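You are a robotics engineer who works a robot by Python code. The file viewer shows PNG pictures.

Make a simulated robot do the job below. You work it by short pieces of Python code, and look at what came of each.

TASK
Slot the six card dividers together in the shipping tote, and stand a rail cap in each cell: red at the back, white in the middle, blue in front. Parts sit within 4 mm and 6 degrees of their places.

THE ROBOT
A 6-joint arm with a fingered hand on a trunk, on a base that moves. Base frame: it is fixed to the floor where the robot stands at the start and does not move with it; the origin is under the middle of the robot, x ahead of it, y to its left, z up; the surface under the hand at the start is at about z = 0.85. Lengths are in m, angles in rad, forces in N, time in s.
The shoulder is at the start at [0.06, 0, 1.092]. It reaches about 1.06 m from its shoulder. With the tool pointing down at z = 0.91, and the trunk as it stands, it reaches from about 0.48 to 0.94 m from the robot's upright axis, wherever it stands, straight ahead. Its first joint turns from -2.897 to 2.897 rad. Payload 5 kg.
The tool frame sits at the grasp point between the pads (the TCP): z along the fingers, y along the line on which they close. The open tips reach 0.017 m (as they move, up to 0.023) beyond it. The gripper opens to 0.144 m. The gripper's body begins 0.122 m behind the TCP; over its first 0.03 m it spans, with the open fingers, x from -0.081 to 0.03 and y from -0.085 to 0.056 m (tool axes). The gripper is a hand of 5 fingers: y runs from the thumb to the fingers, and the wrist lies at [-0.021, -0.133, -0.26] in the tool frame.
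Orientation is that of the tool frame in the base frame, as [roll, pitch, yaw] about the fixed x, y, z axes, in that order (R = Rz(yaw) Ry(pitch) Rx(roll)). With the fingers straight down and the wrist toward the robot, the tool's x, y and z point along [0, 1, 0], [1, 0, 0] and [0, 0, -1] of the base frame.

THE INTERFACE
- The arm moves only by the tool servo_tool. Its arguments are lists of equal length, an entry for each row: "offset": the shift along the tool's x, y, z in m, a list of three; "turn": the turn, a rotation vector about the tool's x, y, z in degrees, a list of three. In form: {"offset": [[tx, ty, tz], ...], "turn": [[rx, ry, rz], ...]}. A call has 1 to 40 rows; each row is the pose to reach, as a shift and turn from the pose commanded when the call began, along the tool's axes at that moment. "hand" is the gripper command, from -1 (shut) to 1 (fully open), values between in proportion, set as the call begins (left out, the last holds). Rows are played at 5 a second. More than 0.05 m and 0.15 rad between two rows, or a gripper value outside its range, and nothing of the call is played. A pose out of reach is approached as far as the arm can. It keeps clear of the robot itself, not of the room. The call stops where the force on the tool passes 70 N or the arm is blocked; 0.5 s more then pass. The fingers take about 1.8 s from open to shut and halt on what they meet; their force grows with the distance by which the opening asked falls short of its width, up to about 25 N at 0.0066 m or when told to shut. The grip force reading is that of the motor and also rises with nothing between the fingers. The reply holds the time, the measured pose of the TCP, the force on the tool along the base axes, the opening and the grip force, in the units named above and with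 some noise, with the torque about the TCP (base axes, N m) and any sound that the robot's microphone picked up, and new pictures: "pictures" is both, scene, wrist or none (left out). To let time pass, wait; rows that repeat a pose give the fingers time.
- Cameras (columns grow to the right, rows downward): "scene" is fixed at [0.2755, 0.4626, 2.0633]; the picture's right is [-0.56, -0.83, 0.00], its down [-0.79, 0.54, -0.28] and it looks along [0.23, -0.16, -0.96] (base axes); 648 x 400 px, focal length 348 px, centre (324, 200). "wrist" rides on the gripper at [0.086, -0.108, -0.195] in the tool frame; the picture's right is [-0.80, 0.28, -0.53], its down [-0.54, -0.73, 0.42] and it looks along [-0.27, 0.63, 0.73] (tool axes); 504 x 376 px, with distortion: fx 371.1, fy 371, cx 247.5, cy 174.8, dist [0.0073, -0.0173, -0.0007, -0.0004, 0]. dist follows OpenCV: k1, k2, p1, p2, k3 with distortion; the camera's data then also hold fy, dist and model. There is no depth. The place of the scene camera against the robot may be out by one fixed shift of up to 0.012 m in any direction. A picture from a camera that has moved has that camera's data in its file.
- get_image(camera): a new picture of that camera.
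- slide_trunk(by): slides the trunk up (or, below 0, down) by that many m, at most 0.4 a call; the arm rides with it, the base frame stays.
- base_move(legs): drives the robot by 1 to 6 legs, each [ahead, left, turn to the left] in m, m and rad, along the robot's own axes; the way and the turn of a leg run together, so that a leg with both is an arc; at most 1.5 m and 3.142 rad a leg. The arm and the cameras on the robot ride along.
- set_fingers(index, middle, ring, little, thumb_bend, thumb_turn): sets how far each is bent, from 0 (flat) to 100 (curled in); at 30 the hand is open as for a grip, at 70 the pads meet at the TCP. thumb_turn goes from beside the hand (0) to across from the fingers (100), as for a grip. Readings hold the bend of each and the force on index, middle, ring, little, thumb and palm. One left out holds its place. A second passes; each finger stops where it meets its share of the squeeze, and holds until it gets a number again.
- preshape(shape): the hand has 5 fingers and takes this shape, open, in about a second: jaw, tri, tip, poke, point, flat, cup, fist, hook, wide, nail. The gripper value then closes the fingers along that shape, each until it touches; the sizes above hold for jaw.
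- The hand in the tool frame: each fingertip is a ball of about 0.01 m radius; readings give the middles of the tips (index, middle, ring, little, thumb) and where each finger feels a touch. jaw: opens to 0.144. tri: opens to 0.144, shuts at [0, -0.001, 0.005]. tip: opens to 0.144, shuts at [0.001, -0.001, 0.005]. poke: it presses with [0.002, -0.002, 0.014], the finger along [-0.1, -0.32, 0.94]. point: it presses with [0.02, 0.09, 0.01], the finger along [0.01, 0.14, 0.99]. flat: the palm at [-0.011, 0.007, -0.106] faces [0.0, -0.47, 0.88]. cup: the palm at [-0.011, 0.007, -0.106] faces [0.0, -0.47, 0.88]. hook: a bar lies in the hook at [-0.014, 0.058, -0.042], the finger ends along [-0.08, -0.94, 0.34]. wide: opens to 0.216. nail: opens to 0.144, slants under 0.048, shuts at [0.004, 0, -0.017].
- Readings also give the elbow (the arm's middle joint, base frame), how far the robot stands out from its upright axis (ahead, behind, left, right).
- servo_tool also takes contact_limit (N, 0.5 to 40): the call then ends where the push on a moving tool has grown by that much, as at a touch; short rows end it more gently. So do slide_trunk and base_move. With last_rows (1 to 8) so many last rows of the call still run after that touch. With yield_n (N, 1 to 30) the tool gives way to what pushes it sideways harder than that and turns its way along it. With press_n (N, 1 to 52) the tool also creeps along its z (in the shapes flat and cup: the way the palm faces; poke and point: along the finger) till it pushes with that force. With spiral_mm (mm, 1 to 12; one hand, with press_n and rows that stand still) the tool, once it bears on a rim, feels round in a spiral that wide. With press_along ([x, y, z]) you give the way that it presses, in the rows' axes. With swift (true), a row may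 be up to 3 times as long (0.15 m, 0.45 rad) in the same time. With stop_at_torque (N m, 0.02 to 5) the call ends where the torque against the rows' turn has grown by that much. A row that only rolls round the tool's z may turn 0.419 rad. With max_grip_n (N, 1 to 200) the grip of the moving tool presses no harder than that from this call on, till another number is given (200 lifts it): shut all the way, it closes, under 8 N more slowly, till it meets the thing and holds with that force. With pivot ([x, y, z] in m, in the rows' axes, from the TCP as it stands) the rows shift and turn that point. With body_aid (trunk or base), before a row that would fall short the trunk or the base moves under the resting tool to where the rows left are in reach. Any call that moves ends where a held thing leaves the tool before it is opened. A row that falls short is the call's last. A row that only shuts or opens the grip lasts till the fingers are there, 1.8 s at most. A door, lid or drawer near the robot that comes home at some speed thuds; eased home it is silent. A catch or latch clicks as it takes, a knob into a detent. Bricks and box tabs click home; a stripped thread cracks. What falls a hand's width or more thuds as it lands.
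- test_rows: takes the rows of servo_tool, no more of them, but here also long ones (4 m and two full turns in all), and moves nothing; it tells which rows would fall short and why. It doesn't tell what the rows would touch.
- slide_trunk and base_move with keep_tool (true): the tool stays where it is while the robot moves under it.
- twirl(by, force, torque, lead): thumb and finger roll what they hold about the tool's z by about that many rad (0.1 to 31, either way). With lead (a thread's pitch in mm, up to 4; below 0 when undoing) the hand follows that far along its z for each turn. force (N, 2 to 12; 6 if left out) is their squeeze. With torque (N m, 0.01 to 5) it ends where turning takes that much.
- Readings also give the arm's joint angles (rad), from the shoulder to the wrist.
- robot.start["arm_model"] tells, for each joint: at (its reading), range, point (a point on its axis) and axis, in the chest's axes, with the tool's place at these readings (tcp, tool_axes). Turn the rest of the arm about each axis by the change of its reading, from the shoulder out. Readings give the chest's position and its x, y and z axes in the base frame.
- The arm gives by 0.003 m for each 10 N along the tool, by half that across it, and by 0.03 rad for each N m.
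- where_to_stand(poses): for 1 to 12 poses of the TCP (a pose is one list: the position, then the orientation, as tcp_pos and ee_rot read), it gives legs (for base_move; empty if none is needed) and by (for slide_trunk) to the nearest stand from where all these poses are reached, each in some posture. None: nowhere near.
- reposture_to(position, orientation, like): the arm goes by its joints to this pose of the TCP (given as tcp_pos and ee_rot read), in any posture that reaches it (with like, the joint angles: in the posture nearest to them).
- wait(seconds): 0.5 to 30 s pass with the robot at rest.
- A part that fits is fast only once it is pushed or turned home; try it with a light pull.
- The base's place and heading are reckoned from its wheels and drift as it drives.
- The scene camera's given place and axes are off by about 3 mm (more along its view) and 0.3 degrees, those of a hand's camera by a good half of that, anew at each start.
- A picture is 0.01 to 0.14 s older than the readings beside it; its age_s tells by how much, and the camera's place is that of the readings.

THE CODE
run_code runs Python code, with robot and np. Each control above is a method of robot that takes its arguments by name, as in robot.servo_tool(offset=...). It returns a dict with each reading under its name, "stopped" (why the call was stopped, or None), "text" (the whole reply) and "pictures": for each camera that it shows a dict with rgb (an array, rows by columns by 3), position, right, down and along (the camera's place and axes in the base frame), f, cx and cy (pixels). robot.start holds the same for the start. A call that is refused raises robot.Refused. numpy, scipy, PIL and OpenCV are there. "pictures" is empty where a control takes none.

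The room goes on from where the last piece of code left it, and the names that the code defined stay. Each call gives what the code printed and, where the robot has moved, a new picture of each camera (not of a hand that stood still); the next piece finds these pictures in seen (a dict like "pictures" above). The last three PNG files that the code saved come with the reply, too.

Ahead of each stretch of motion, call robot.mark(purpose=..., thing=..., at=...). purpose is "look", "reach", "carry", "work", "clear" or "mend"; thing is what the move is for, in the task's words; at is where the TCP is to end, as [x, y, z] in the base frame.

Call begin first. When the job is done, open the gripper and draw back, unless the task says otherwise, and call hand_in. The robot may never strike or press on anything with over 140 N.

Request:
begin()

```text
The code runs in /workdir/runs/start0.
clock: 0.0
tcp_pos: [0.4732, -0.2169, 1.1694]
ee_rot: [3.141, -0.002, 1.569]
force: [-0.2, -0.3, -0.3]
wrist_torque: [-0.01, -0.01, 0.01]
opening: 0.1438
gripper_force: 0.1
shape: jaw
bend: [30.0, 30.0, 30.0, 30.0, 30.0, 97.0]
finger forces: [0.0, 0.0, 0.0, 0.0, 0.0, 0.0]
fingertips: [[0.0085, 0.0809, 0.0047], [-0.0159, 0.0808, 0.0054], [-0.0385, 0.0836, -0.0003], [-0.0604, 0.0797, -0.026], [0.0001, -0.083, 0.003]]
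joint angles: [0.707, -0.239, 0.0, 1.941, 0.178, 1.147, -1.201]
elbow: [0.0238, 0.0283, 1.4433]
trunk travel left (down, up): [-0.501, 0.089]
robot x, y, heading: [0.0015, -0.0026, 0.001]
stands out: [0.58, 0.319, 0.319, 0.319]
chest position: [0.0, -0.0, 1.0911]
chest axes: [[1.0, 0.0, -0.0003], [0.0, 1.0, 0.0], [0.0003, 0.0, 1.0]]
at 0 s; pictures: scene, wrist
```

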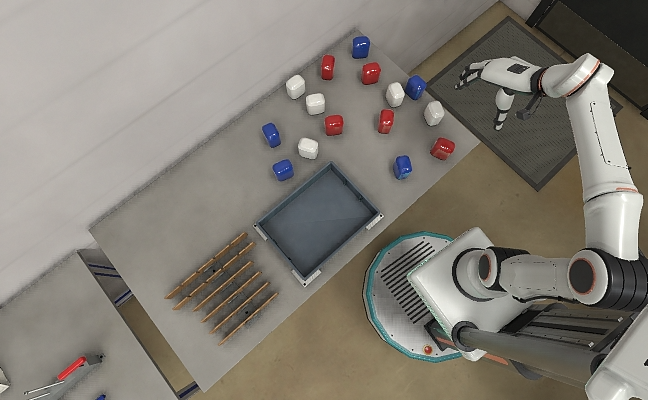

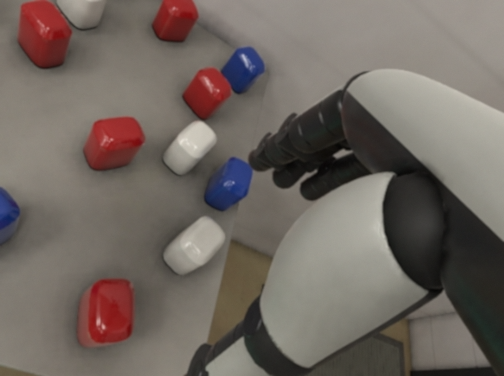

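```python
from PIL import Image
import json
s=robot.start
print(s.keys())
print(s['arm_model'])
sc=s['pictures']['scene']; wr=s['pictures']['wrist']
print({k:v for k,v in sc.items() if k!='rgb'})
print({k:v for k,v in wr.items() if k!='rgb'})
def crop(img,x0,y0,x1,y1,k,name):
    im=Image.fromarray(img[y0:y1,x0:x1]).resize(((x1-x0)*k,(y1-y0)*k),Image.BICUBIC); im.save(name)
crop(sc['rgb'],150,215,300,360,7,'a.png')
crop(sc['rgb'],240,150,400,300,7,'b.png')
crop(sc['rgb'],250,20,480,200,5,'c.png')
```

```text
dict_keys(['stopped', 'text', 'clock', 'tcp_pos', 'ee_rot', 'force', 'wrist_torque', 'opening', 'gripper_force', 'shape', 'bend', 'finger forces', 'fingertips', 'joint angles', 'elbow', 'trunk travel left (down, up)', 'robot x, y, heading', 'stands out', 'chest position', 'chest axes', 'pictures', 'arm_model'])
{'at': [0.70703, -0.23841, 0.0, 1.94063, 0.1775, 1.14703, -1.20026], 'range': [[-2.86234, 2.86234], [-1.46608, 2.05949], [0.0, 0.0], [0.03491, 2.56563], [-2.86234, 2.86234], [-2.86234, 2.86234], [-3.00197, 3.00197]], 'point': [[0.0597, 0.0, -0.1714], [0.0597, 0.0001, 0.0003], [0.0406, 0.0163, 0.1034], [0.025, 0.0296, 0.3532], [0.1278, -0.0582, 0.3749], [0.3381, -0.2379, 0.3384], [0.3802, -0.2379, 0.2825]], 'axis': [[0.0003, 0.0, -1.0], [0.6496, 0.7603, 0.0002], [0.0, 0.0, 0.0], [0.6496, 0.7603, 0.0002], [0.7538, -0.644, -0.1308], [0.9459, 0.3129, 0.0863], [0.6019, -0.0005, -0.7986]], 'slides': [False, False, False, False, False, False, False], 'tcp': [0.4714, -0.2167, 0.0782], 'tool_axes': [[0.0006, 1.0, -0.0002], [1.0, -0.0006, 0.0001], [0.0001, -0.0002, -1.0]]}
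{'position': array([0.2755, 0.4626, 2.0633]), 'right': array([-0.5628, -0.8266,  0.    ]), 'down': array([-0.7945,  0.541 , -0.2759]), 'along': array([ 0.2281, -0.1553, -0.9612]), 'f': 347.8, 'cx': 324.0, 'cy': 200.0, 'age_s': 0.127}
{'position': array([ 0.3649, -0.1301,  1.3629]), 'right': array([ 0.2844, -0.796 ,  0.5343]), 'down': array([-0.7266, -0.5426, -0.4216]), 'along': array([ 0.6254, -0.2683, -0.7327]), 'f': 371.1, 'cx': 247.5, 'cy': 174.8, 'fy': 371.0, 'dist': array([ 0.0073, -0.0173, -0.0007, -0.0004,  0.    ]), 'model': 'radial', 'age_s': 0.035}
at 0 s; pictures: a.png, b.png, c.png
```

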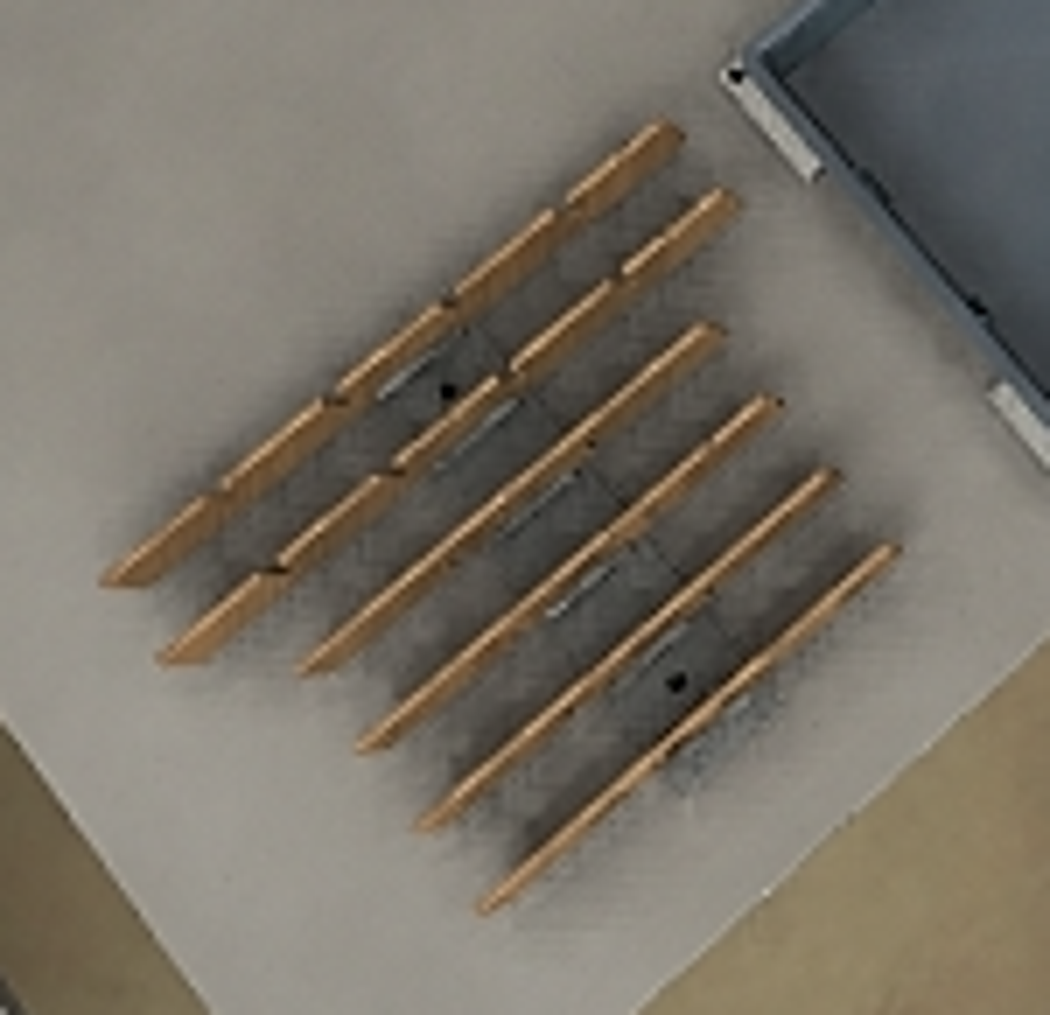

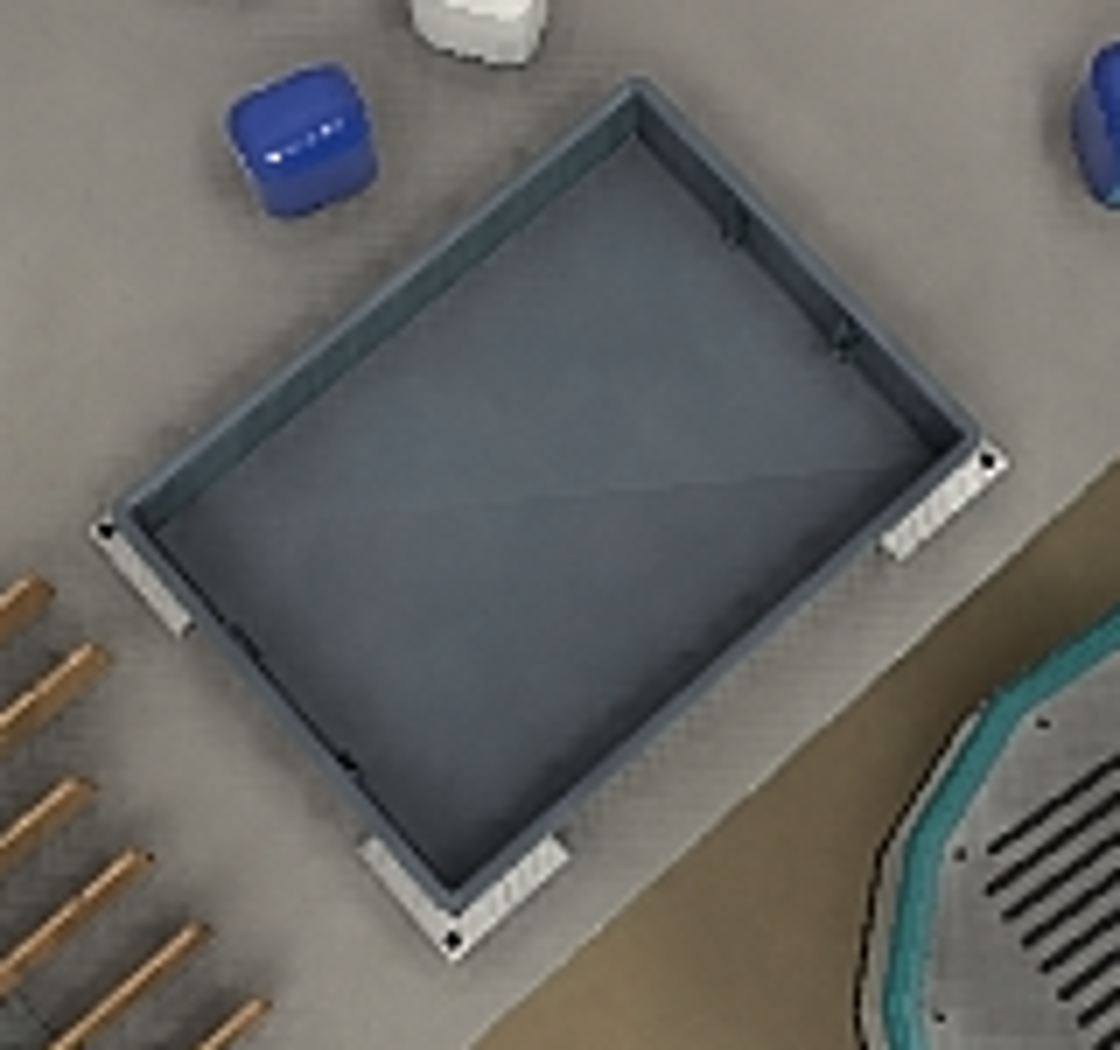

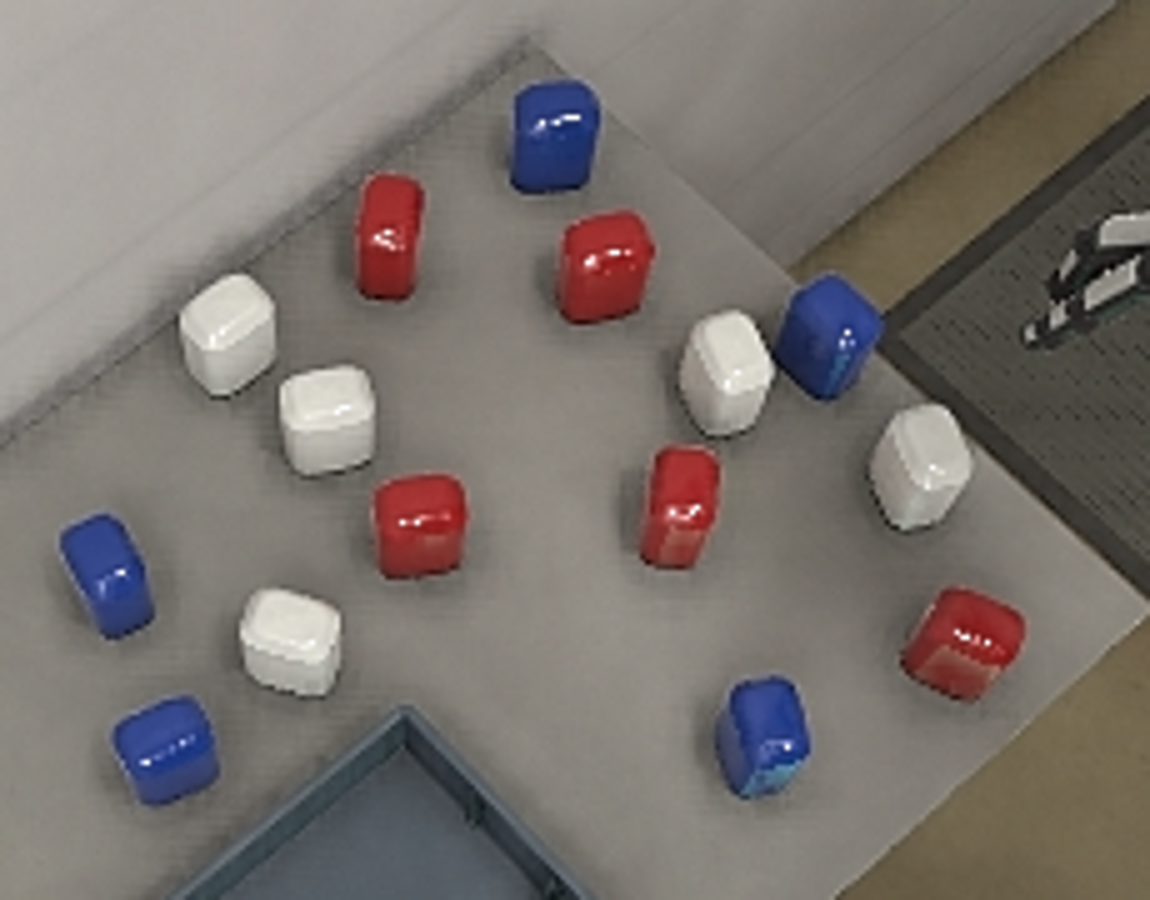

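```python
import cv2
from scipy.spatial.transform import Rotation as Rot
def grab(cam,n=8):
    ims=[];p=None
    for i in range(n):
        r=robot.get_image(camera=cam)
        p=r['pictures'][cam] if 'pictures' in r else r
        ims.append(p['rgb'].astype(float))
    p=dict(p); p['rgb']=np.clip(np.mean(ims,0)+.5,0,255).astype(np.uint8); p['rgbf']=np.mean(ims,0)
    return p
def camR(p):
    M=np.array([p['right'],p['down'],p['along']]).T
    u,_,vt=np.linalg.svd(M); return u@vt
def proj(p,X):
    X=np.atleast_2d(np.array(X,float))
    c=(X-p['position'])@camR(p)
    x=c[:,0]/c[:,2]; y=c[:,1]/c[:,2]
    if 'dist' in p:
        k1,k2,p1,p2,k3=p['dist']; r2=x*x+y*y
        f=1+k1*r2+k2*r2*r2+k3*r2**3
        x,y=x*f+2*p1*x*y+p2*(r2+2*x*x), y*f+p1*(r2+2*y*y)+2*p2*x*y
    return np.stack([p['f']*x+p['cx'],p.get('fy',p['f'])*y+p['cy']],1)
def ray(p,uv):
    uv=np.atleast_2d(np.array(uv,float))
    K=np.array([[p['f'],0,p['cx']],[0,p.get('fy',p['f']),p['cy']],[0,0,1]])
    if 'dist' in p: xy=cv2.undistortPoints(uv.reshape(-1,1,2),K,np.array(p['dist'])).reshape(-1,2)
    else: xy=(uv-[p['cx'],p['cy']])/p['f']
    d=np.c_[xy,np.ones(len(xy))]@camR(p).T
    return d/np.linalg.norm(d,axis=1,keepdims=True)
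def onz(p,uv,z):
    d=ray(p,uv); t=(z-p['position'][2])/d[:,2]
    return p['position']+d*t[:,None]
def ortho(p,z,x0,x1,y0,y1,res,name=None,grid=0.05,gain=1.0):
    # up = +x, left = +y
    xs=np.arange(x1,x0,-res); ys=np.arange(y1,y0,-res)
    X,Y=np.meshgrid(xs,ys,indexing='ij')
    uv=proj(p,np.c_[X.ravel(),Y.ravel(),np.full(X.size,z)]).reshape(X.shape+(2,)).astype(np.float32)
    im=cv2.remap(p['rgb'],uv[...,0],uv[...,1],cv2.INTER_CUBIC)
    im=np.clip(im*gain,0,255).astype(np.uint8)
    if grid:
        for x in np.arange(np.ceil(x0/grid)*grid,x1,grid):
            r=int(round((x1-x)/res)); cv2.line(im,(0,r),(12,r),(255,255,0),1); cv2.putText(im,'%.2f'%x,(14,r+4),0,0.4,(255,255,0),1)
            for y in np.arange(np.ceil(y0/grid)*grid,y1,grid):
                c=int(round((y1-y)/res)); cv2.drawMarker(im,(c,r),(255,255,0),cv2.MARKER_CROSS,5,1)
        for y in np.arange(np.ceil(y0/grid)*grid,y1,grid):
            c=int(round((y1-y)/res)); cv2.line(im,(c,0),(c,12),(255,255,0),1); cv2.putText(im,'%.2f'%y,(c-14,24),0,0.4,(255,255,0),1)
    if name: Image.fromarray(im).save(name)
    return im
r=robot.get_image(camera='scene'); print(r.keys(), r.get('text'))
S0=grab('scene',16); W0=grab('wrist',8)
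ortho(S0,0.85,0.25,1.05,-0.35,1.0,0.001,'a.png')
crop(W0['rgb'],0,0,504,376,2,'b.png')
```

```text
dict_keys(['stopped', 'text', 'taken', 'pictures']) taken
at 0 s; pictures: a.png, b.png
```

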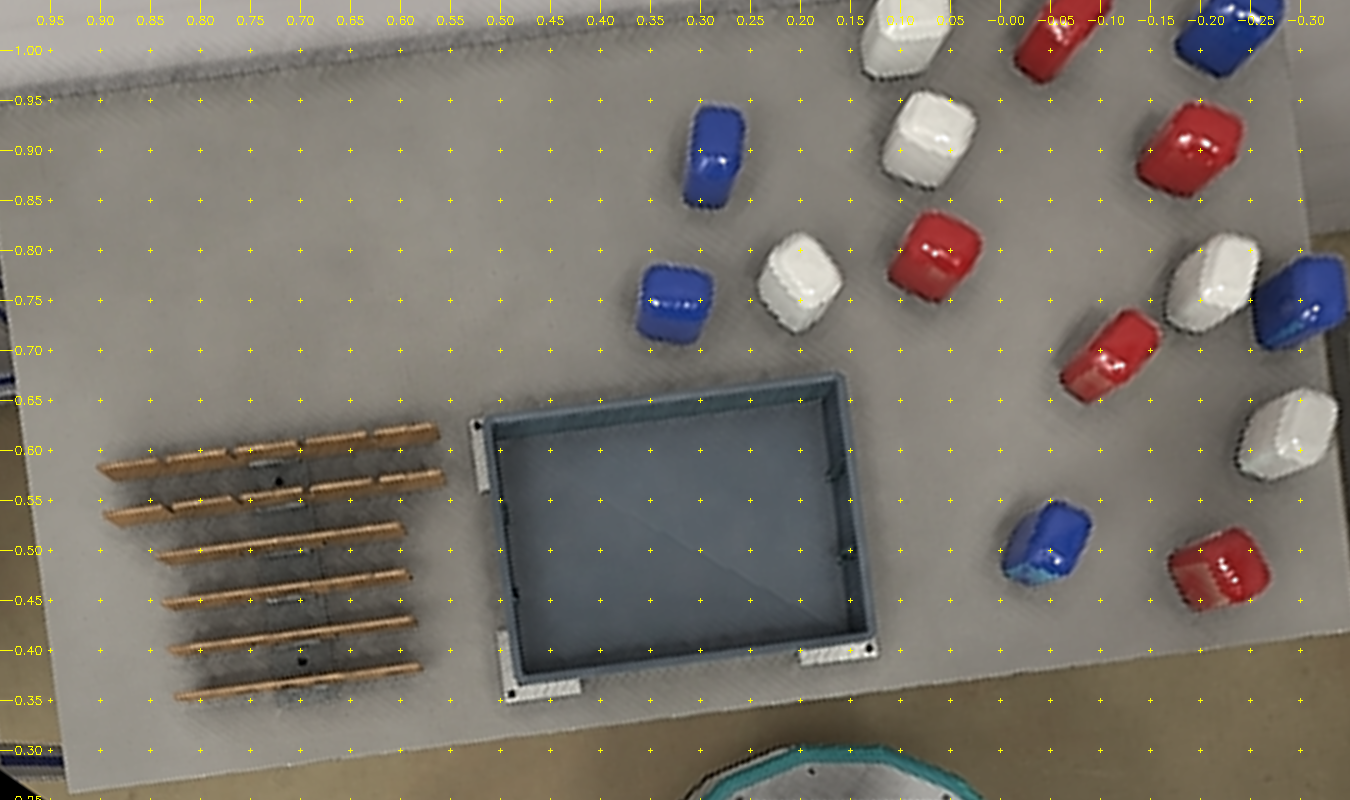

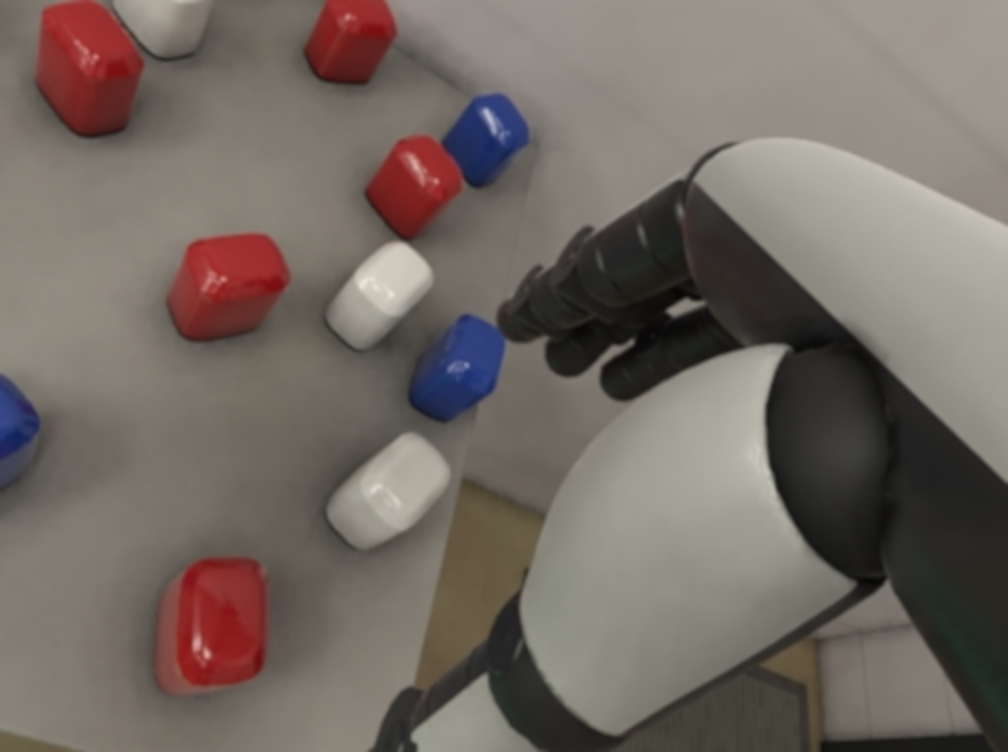

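```python
def cropg(p,x0,y0,x1,y1,k,name,gain=1.0,step=10,pts=None,lines=None,gamma=1.0):
    img=p['rgbf'] if 'rgbf' in p else p['rgb'].astype(float)
    M=np.array([[1/k,0,x0],[0,1/k,y0]],float)
    im=cv2.warpAffine(img.astype(np.float32),M,(int((x1-x0)*k),int((y1-y0)*k)),flags=cv2.INTER_CUBIC|cv2.WARP_INVERSE_MAP)
    im=np.clip(255*(np.clip(im,0,255)*gain/255)**gamma,0,255).astype(np.uint8)
    if step:
        for x in range(int(np.ceil(x0/step)*step),x1,step):
            c=int((x-x0)*k); cv2.line(im,(c,0),(c,8),(255,255,0),1); cv2.putText(im,str(x),(c-12,20),0,0.38,(255,255,0),1)
        for y in range(int(np.ceil(y0/step)*step),y1,step):
            c=int((y-y0)*k); cv2.line(im,(0,c),(8,c),(255,255,0),1); cv2.putText(im,str(y),(10,c+4),0,0.38,(255,255,0),1)
    if lines is not None:
        for L in lines:
            q=((np.array(L)-[x0,y0])*k*16).astype(np.int32)
            cv2.polylines(im,[q],False,(0,255,0),1,cv2.LINE_AA,4)
    if pts is not None:
        for q in pts:
            cv2.drawMarker(im,(int(round((q[0]-x0)*k)),int(round((q[1]-y0)*k))),(0,255,255),cv2.MARKER_CROSS,7,1)
    if name: Image.fromarray(im).save(name)
    return im
cropg(S0,245,155,390,295,8,'a.png',gain=1.6)
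cropg(S0,155,222,290,355,8,'b.png',gain=1.4)
cropg(S0,250,25,470,190,5,'c.png',gain=1.1)
```

```text
at 0 s; pictures: a.png, b.png, c.png
```

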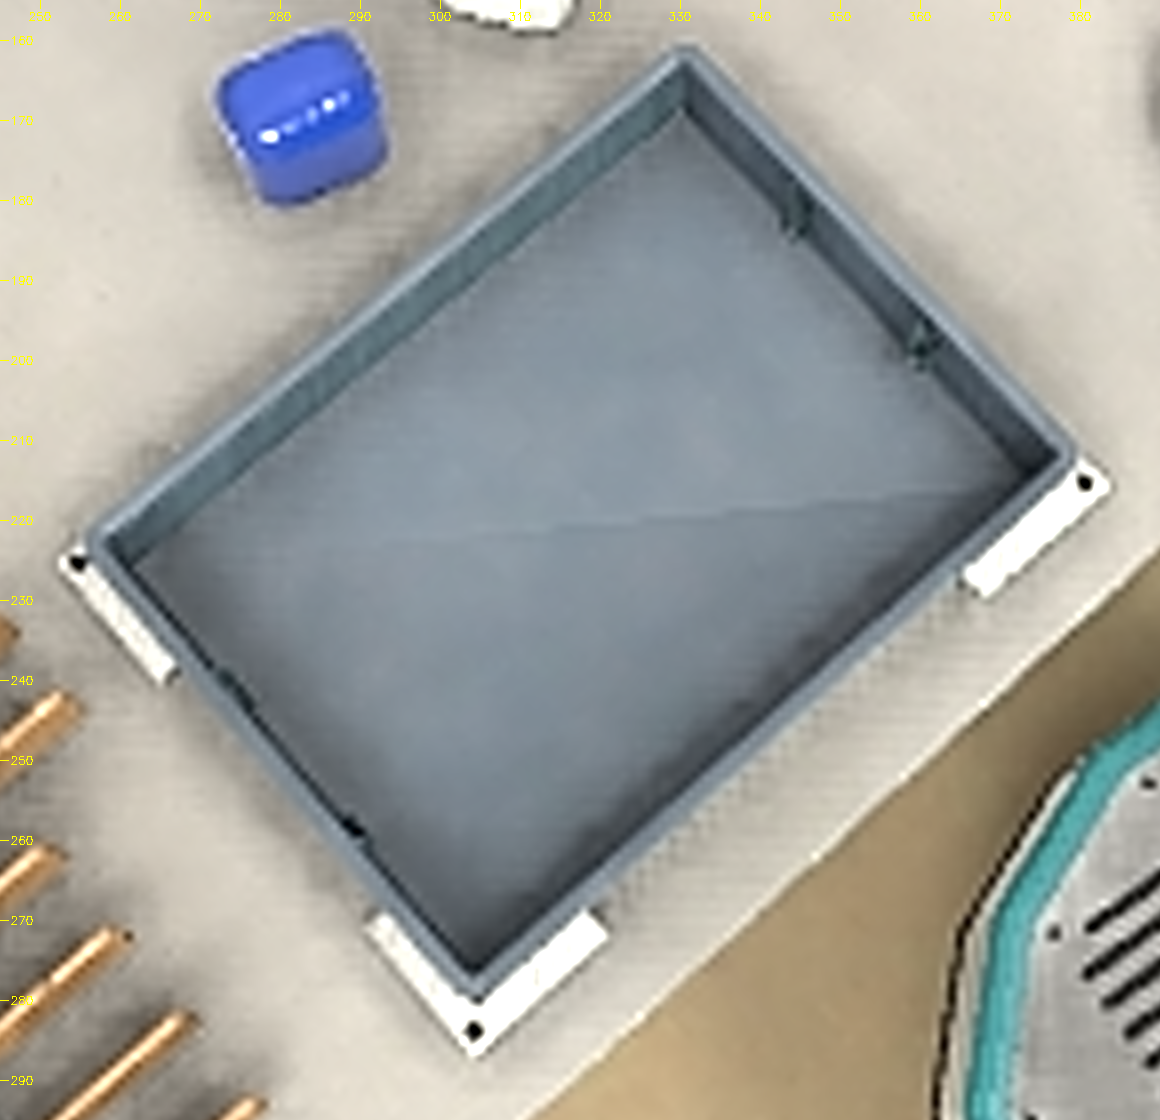

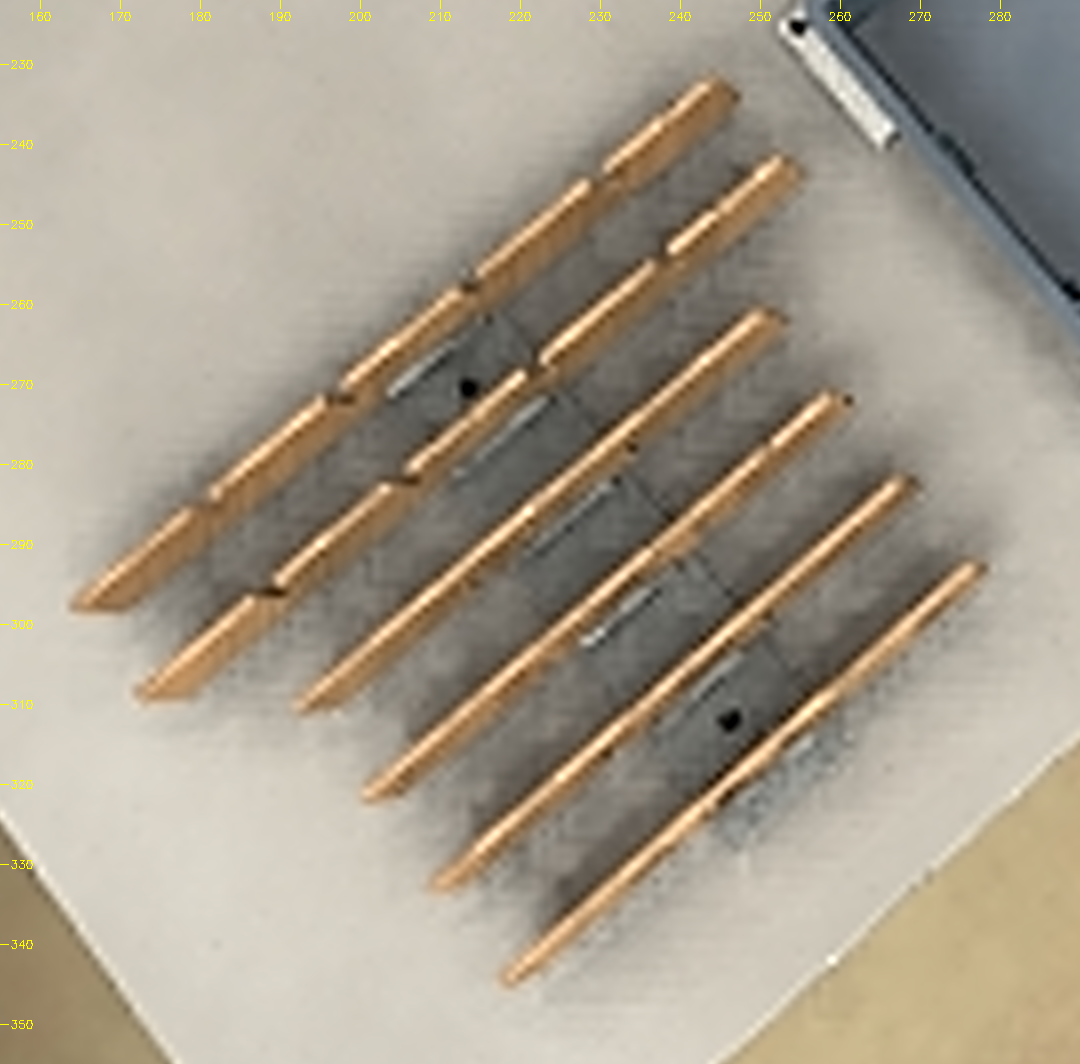

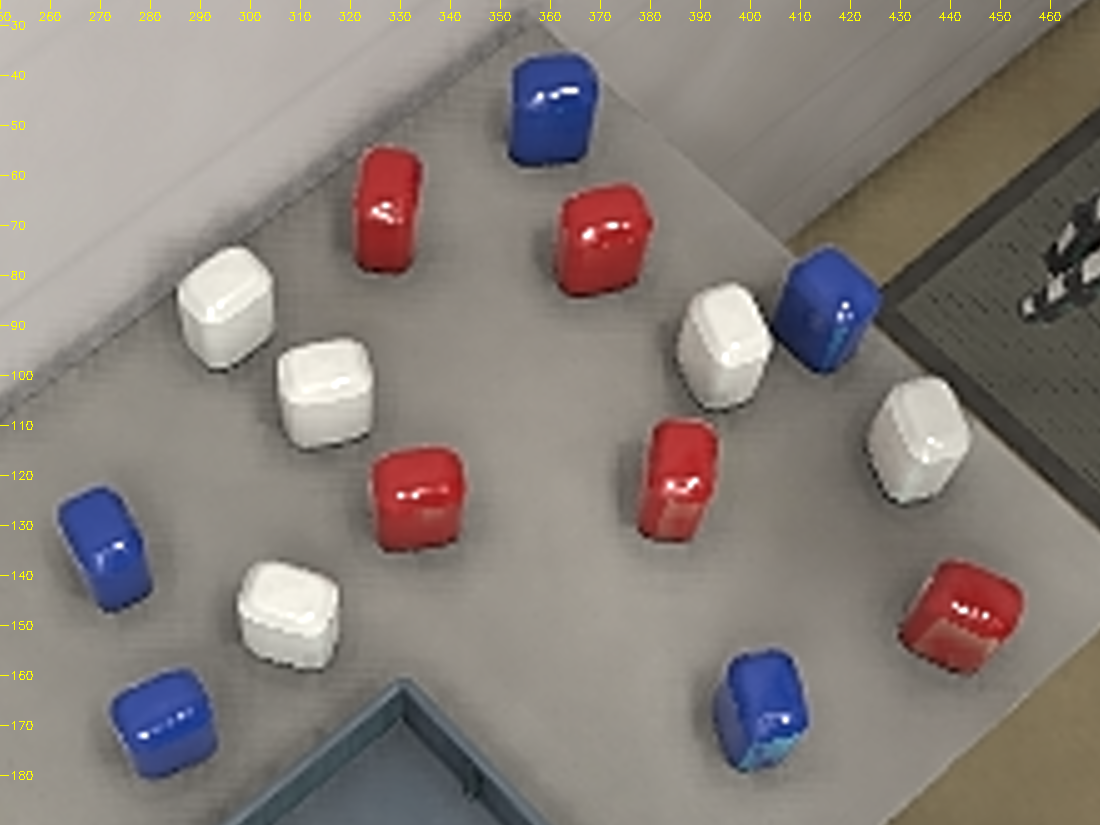

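```python
from scipy.optimize import least_squares
from scipy.spatial import ConvexHull
from scipy.ndimage import map_coordinates, gaussian_filter
def cap_pts(x,y,yaw,z0,L,W,H,rc,rt,tap=0.0):
    P=[]
    a=np.linspace(0,np.pi/2,6)
    rings=[(0.0,-0.0)]+[(H-rt+rt*np.sin(t),-rt*(1-np.cos(t))-tap) for t in np.linspace(0,np.pi/2,5)]
    for z,ins in rings:
        r=max(rc+ins,1e-4)
        for k,(sx,sy) in enumerate([(1,1),(-1,1),(-1,-1),(1,-1)]):
            t=a+k*np.pi/2
            P.append(np.c_[sx*(L/2+ins-r)+r*np.cos(t),sy*(W/2+ins-r)+r*np.sin(t),np.full(6,z)])
    P=np.vstack(P); c,s=np.cos(yaw),np.sin(yaw)
    return np.c_[x+c*P[:,0]-s*P[:,1],y+s*P[:,0]+c*P[:,1],z0+P[:,2]]
def hull2(uv):
    h=ConvexHull(uv); return uv[h.vertices],h.equations
def sd(uv,q):
    _,eq=hull2(uv); return (q@eq[:,:2].T+eq[:,2]).max(1)
def score_img(p,col):
    f=p['rgbf']; R,G,B=f[...,0],f[...,1],f[...,2]
    if col=='r': return R-(G+B)/2
    if col=='b': return B-(R+G)/2
    return (R+G+B)/3
def contour(p,col,seed,thr,win=45):
    from skimage import measure
    return None
def seg(p,col,seed,thr,k=4,win=60):
    s=score_img(p,col).astype(np.float32)
    x0=int(seed[0]-win);y0=int(seed[1]-win)
    M=np.array([[1/k,0,x0],[0,1/k,y0]],float)
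    u=cv2.warpAffine(s,M,(2*win*k,2*win*k),flags=cv2.INTER_LINEAR|cv2.WARP_INVERSE_MAP,borderValue=-999)
    m=(u>thr).astype(np.uint8)
    m=cv2.morphologyEx(m,cv2.MORPH_OPEN,np.ones((5,5),np.uint8))
    cs,_=cv2.findContours(m,cv2.RETR_EXTERNAL,cv2.CHAIN_APPROX_NONE)
    best=max(cs,key=lambda c:cv2.pointPolygonTest(c,(win*k,win*k),True))
    q=best[:,0,:]/k+[x0,y0]
    q=q[::max(1,len(q)//70)]
    h,w=s.shape
    return q[(q[:,0]>2)&(q[:,1]>2)&(q[:,0]<w-3)&(q[:,1]<h-3)]
caps0={'b1':('b',(283,169),None),'b2':('b',(271,135),None),'b3':('b',(402,167),None),'b4':('b',(415,87),(228,184)),'b5':('b',(360,47),(243,70)),
'w1':('w',(308,148),None),'w2':('w',(315,103),None),'w3':('w',(295,86),None),'w4':('w',(395,94),(190,148)),'w5':('w',(434,113),(194,245)),
'r1':('r',(334,125),(44,34)),'r2':('r',(386,121),(114,143)),'r3':('r',(442,148),(106,312)),'r4':('r',(371,73),(207,93)),'r5':('r',(328,67),(175,20))}
for n,(c,a,b) in caps0.items():
    print(n,np.round(S0['rgbf'][a[1]+4,a[0]]),None if b is None else np.round(W0['rgbf'][b[1]+4,b[0]]))
print(S0['rgbf'][150,350],W0['rgbf'][200,100])
obs={}
for n,(c,a,b) in caps0.items():
    obs[n]=[(S0,seg(S0,c,a,{'r':50,'b':35,'w':152}[c]))]
    if b: obs[n].append((W0,seg(W0,c,b,{'r':40,'b':22,'w':128}[c])))
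cropg(S0,250,25,470,190,5,'a.png',lines=[o[0][1] for o in obs.values()])
cropg(W0,0,0,300,376,3,'b.png',lines=[o[1][1] for o in obs.values() if len(o)>1],step=20)
```

```text
b1 [ 35.  59. 130.] None
b2 [ 53.  71. 139.] None
b3 [ 80.  96. 162.] None
b4 [40. 52. 97.] [ 53.  70. 126.]
b5 [ 34.  52. 108.] [23. 41. 95.]
w1 [173. 172. 164.] None
w2 [187. 183. 174.] None
w3 [186. 185. 176.] None
w4 [214. 211. 202.] [201. 197. 185.]
w5 [181. 179. 171.] [185. 180. 168.]
r1 [137.  55.  50.] [136.  42.  38.]
r2 [136.  46.  41.] [138.  37.  36.]
r3 [133.  80.  69.] [145.  33.  32.]
r4 [136.  41.  39.] [129.  32.  31.]
r5 [127.  31.  30.] [100.  30.  28.]
[137.1875 132.6875 124.625 ] [122.875 115.625 107.125]
at 0 s; pictures: a.png, b.png
```

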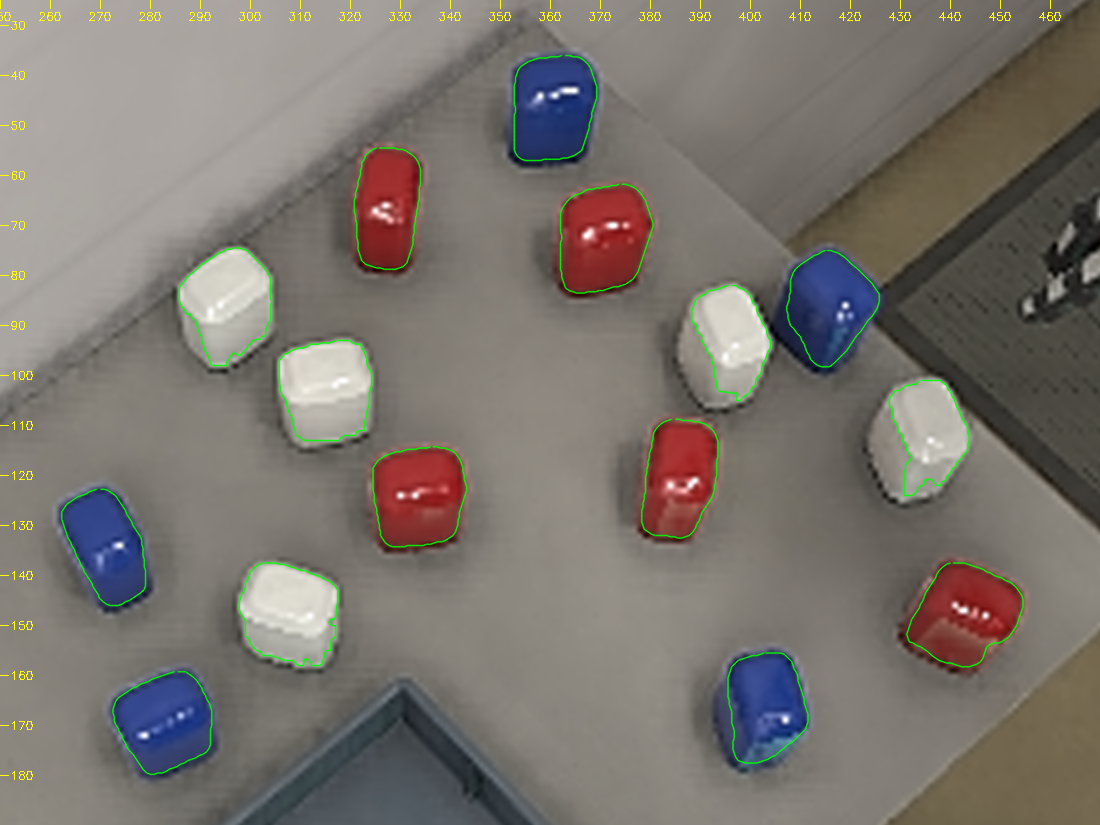

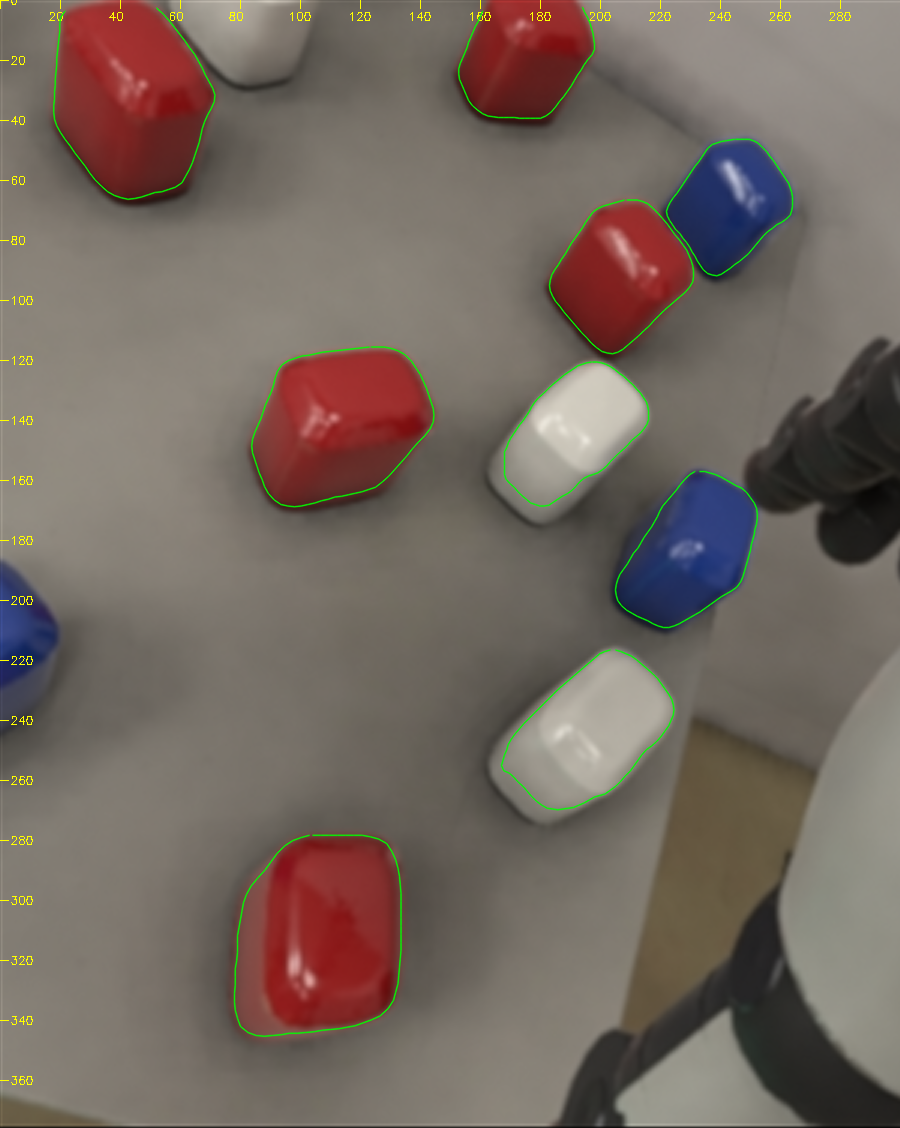

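```python
def shifted(p,d):
    q=dict(p); q['position']=p['position']+np.array(d); return q
names=[n for n in caps0 if n[0]!='w']
def fit1(n,dims,z0,ob=None):
    ob=ob or obs[n]
    c=onz(S0,caps0[n][1],z0+0.035)[0]
    best=None
    for y0 in np.arange(0,np.pi,np.pi/4):
        f=lambda v:np.concatenate([sd(proj(p,cap_pts(*v,z0,*dims)),q) for p,q in ob])
        r=least_squares(f,[c[0],c[1],y0],loss='soft_l1',f_scale=0.5,x_scale=[.001,.001,.05])
        if best is None or r.cost<best.cost: best=r
    return best.x
init={n:fit1(n,(0.065,0.043,0.07,0.01,0.01),0.85,obs[n][:1]) for n in names}
def F(v):
    z0=v[0];dims=v[1:6];d=v[6:9]
    out=[d/0.006*3]
    for i,n in enumerate(names):
        P=cap_pts(*v[9+3*i:12+3*i],z0,*dims)
        for p,q in obs[n]:
            out.append(sd(proj(shifted(p,d) if p is S0 else p,P),q))
    return np.concatenate(out)
v0=np.r_[0.85,0.065,0.043,0.07,0.01,0.01,0,0,0,np.concatenate([init[n] for n in names])]
r=least_squares(F,v0,loss='soft_l1',f_scale=0.4,x_scale=np.r_[[.001]*9,[.001,.001,.05]*len(names)])
v=r.x; print(np.round(v[:9],4),np.std(r.fun))
for i,n in enumerate(names): print(n,np.round(v[9+3*i:11+3*i],4),np.round(np.degrees(v[11+3*i])%180,1))
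ol=lambda p,P:(lambda h:np.vstack([h,h[:1]]))(hull2(proj(p,P))[0])
cropg(S0,250,25,470,190,5,'a.png',lines=[ol(shifted(S0,v[6:9]),cap_pts(*v[9+3*i:12+3*i],*v[:6])) for i in range(len(names))])
cropg(W0,0,0,300,376,3,'b.png',lines=[ol(W0,cap_pts(*v[9+3*i:12+3*i],*v[:6])) for i in range(len(names))],step=20)
vcap=v.copy()
```

```text
[ 8.569e-01  6.260e-02  4.480e-02  7.110e-02  1.220e-02  9.300e-03
 -2.700e-03 -1.000e-03  5.000e-04] 0.6615939444790586
b1 [0.7291 0.3296] 84.2
b2 [0.8709 0.2911] 171.3
b3 [ 0.4958 -0.0335] 153.5
b4 [ 0.7301 -0.2789] 5.1
b5 [ 0.9996 -0.2093] 59.9
r1 [0.7738 0.0759] 66.9
r2 [ 0.6776 -0.0943] 140.4
r3 [ 0.4717 -0.2018] 27.8
r4 [ 0.8778 -0.1707] 67.3
r5 [ 0.9953 -0.0469] 138.3
at 0 s; pictures: a.png, b.png
```

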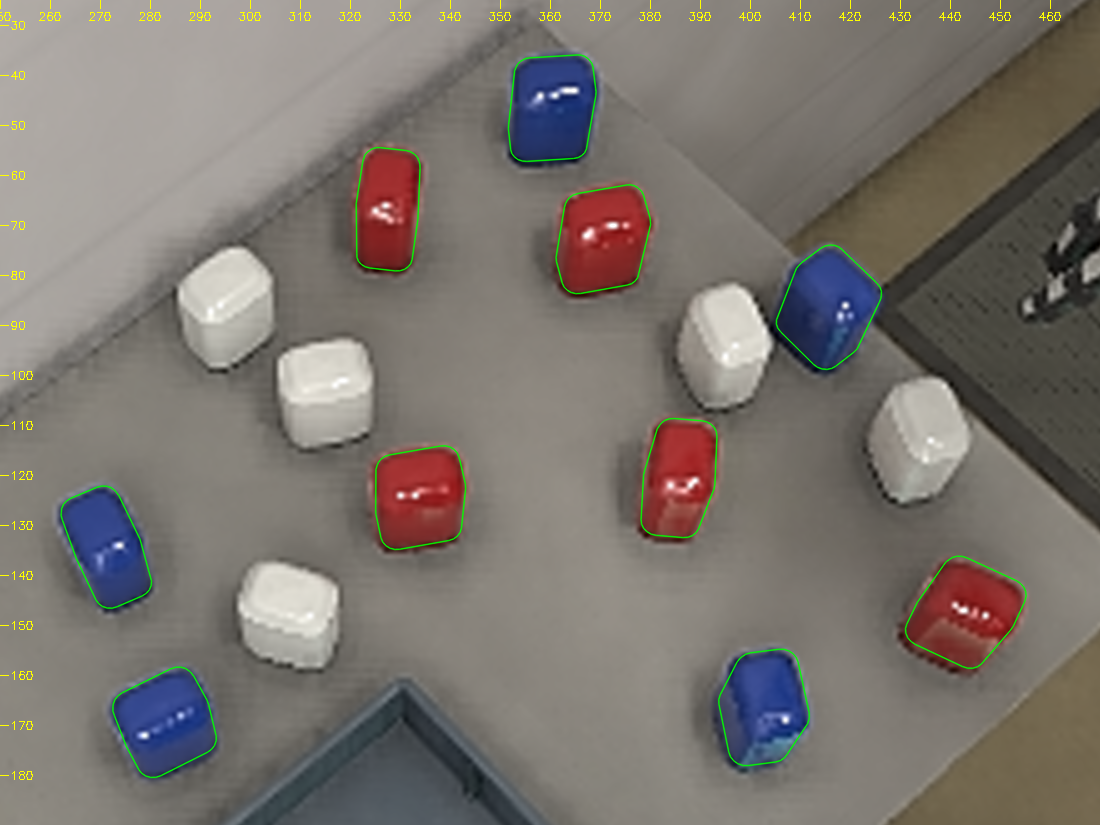

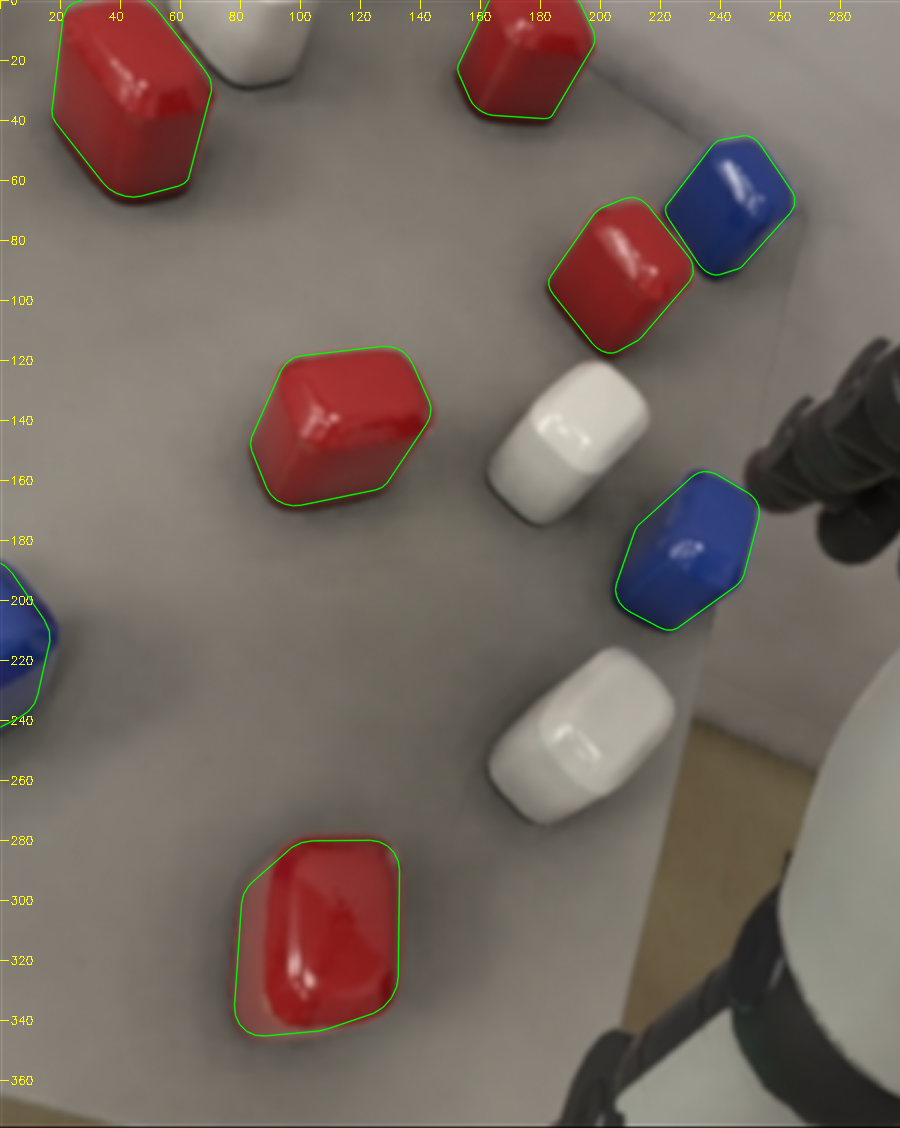

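```python
def height(p,top,bot,zb):
    B=onz(p,bot,zb)[0]; best=min(np.arange(0,0.15,0.0005),key=lambda h:np.linalg.norm(proj(p,B+[0,0,h])[0]-top)); return B,best
print(height(S0,(330.4,164.0),(330.3,169.7),0.855))
print(height(S0,(258.5,222.8),(261.8,225.5),0.855))
print(height(S0,(164.3,297.8),(170.5,298.0),0.855))
print(height(S0,(172.3,309.0),(178.5,309.0),0.855))
zt=0.905
C=onz(S0,[(330.4,164.0),(258.5,222.8),(304.2,276.5),(376.8,211.5)],zt); print(C)
for i in range(4):
    d=C[(i+1)%4]-C[i]; print(np.linalg.norm(d),np.degrees(np.arctan2(d[1],d[0])))
E=[((164.3,297.8),(244.7,232.2)),((172.3,309.0),(252.8,241.8)),((192.3,310.6),(250.6,261.2)),((200.6,321.7),(259,271.3)),((209.2,332.8),(267.6,281.8)),((218,344.7),(277,292.5))]
for a,b in E:
    P=onz(S0,[a,b],zt); d=P[0]-P[1]; print(P.mean(0).round(4),np.linalg.norm(d).round(4),np.degrees(np.arctan2(d[1],d[0])).round(2))
ortho(S0,0.905,0.32,0.68,0.12,0.92,0.0006,'a.png',gain=1.5)
# arm model
am=robot.start['arm_model']
qa=np.array(am['at']); AP=np.array(am['point']); AX=np.array(am['axis']); RNG=np.array(am['range'])
print(robot.start['text'][:50])
```

```text
(array([0.64566392, 0.18231501, 0.855     ]), np.float64(0.056))
(array([0.60850705, 0.50224802, 0.855     ]), np.float64(0.053))
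(array([0.56928632, 0.88356332, 0.855     ]), np.float64(0.047))
(array([0.52292733, 0.87786146, 0.855     ]), np.float64(0.049))
[[0.64803748 0.18130423 0.905     ]
 [0.60903708 0.50499978 0.905     ]
 [0.37225902 0.47479711 0.905     ]
 [0.41440728 0.14878506 0.905     ]]
0.3260365592433097 96.87015630265228
0.2386965581802449 -172.73078440495956
0.32872530925739357 -82.63341428856695
0.23588252933473156 7.924131781968304
[0.5882 0.7213 0.905 ] 0.3243 96.85
[0.544  0.7158 0.905 ] 0.3249 97.14
[0.4984 0.7103 0.905 ] 0.2348 97.17
[0.4545 0.7045 0.905 ] 0.235 97.31
[0.4103 0.6984 0.905 ] 0.2342 97.25
[0.3646 0.6919 0.905 ] 0.2359 97.21
clock: 0.0
tcp_pos: [0.4732, -0.2169, 1.1694]
ee_r
at 0 s; pictures: a.png
```

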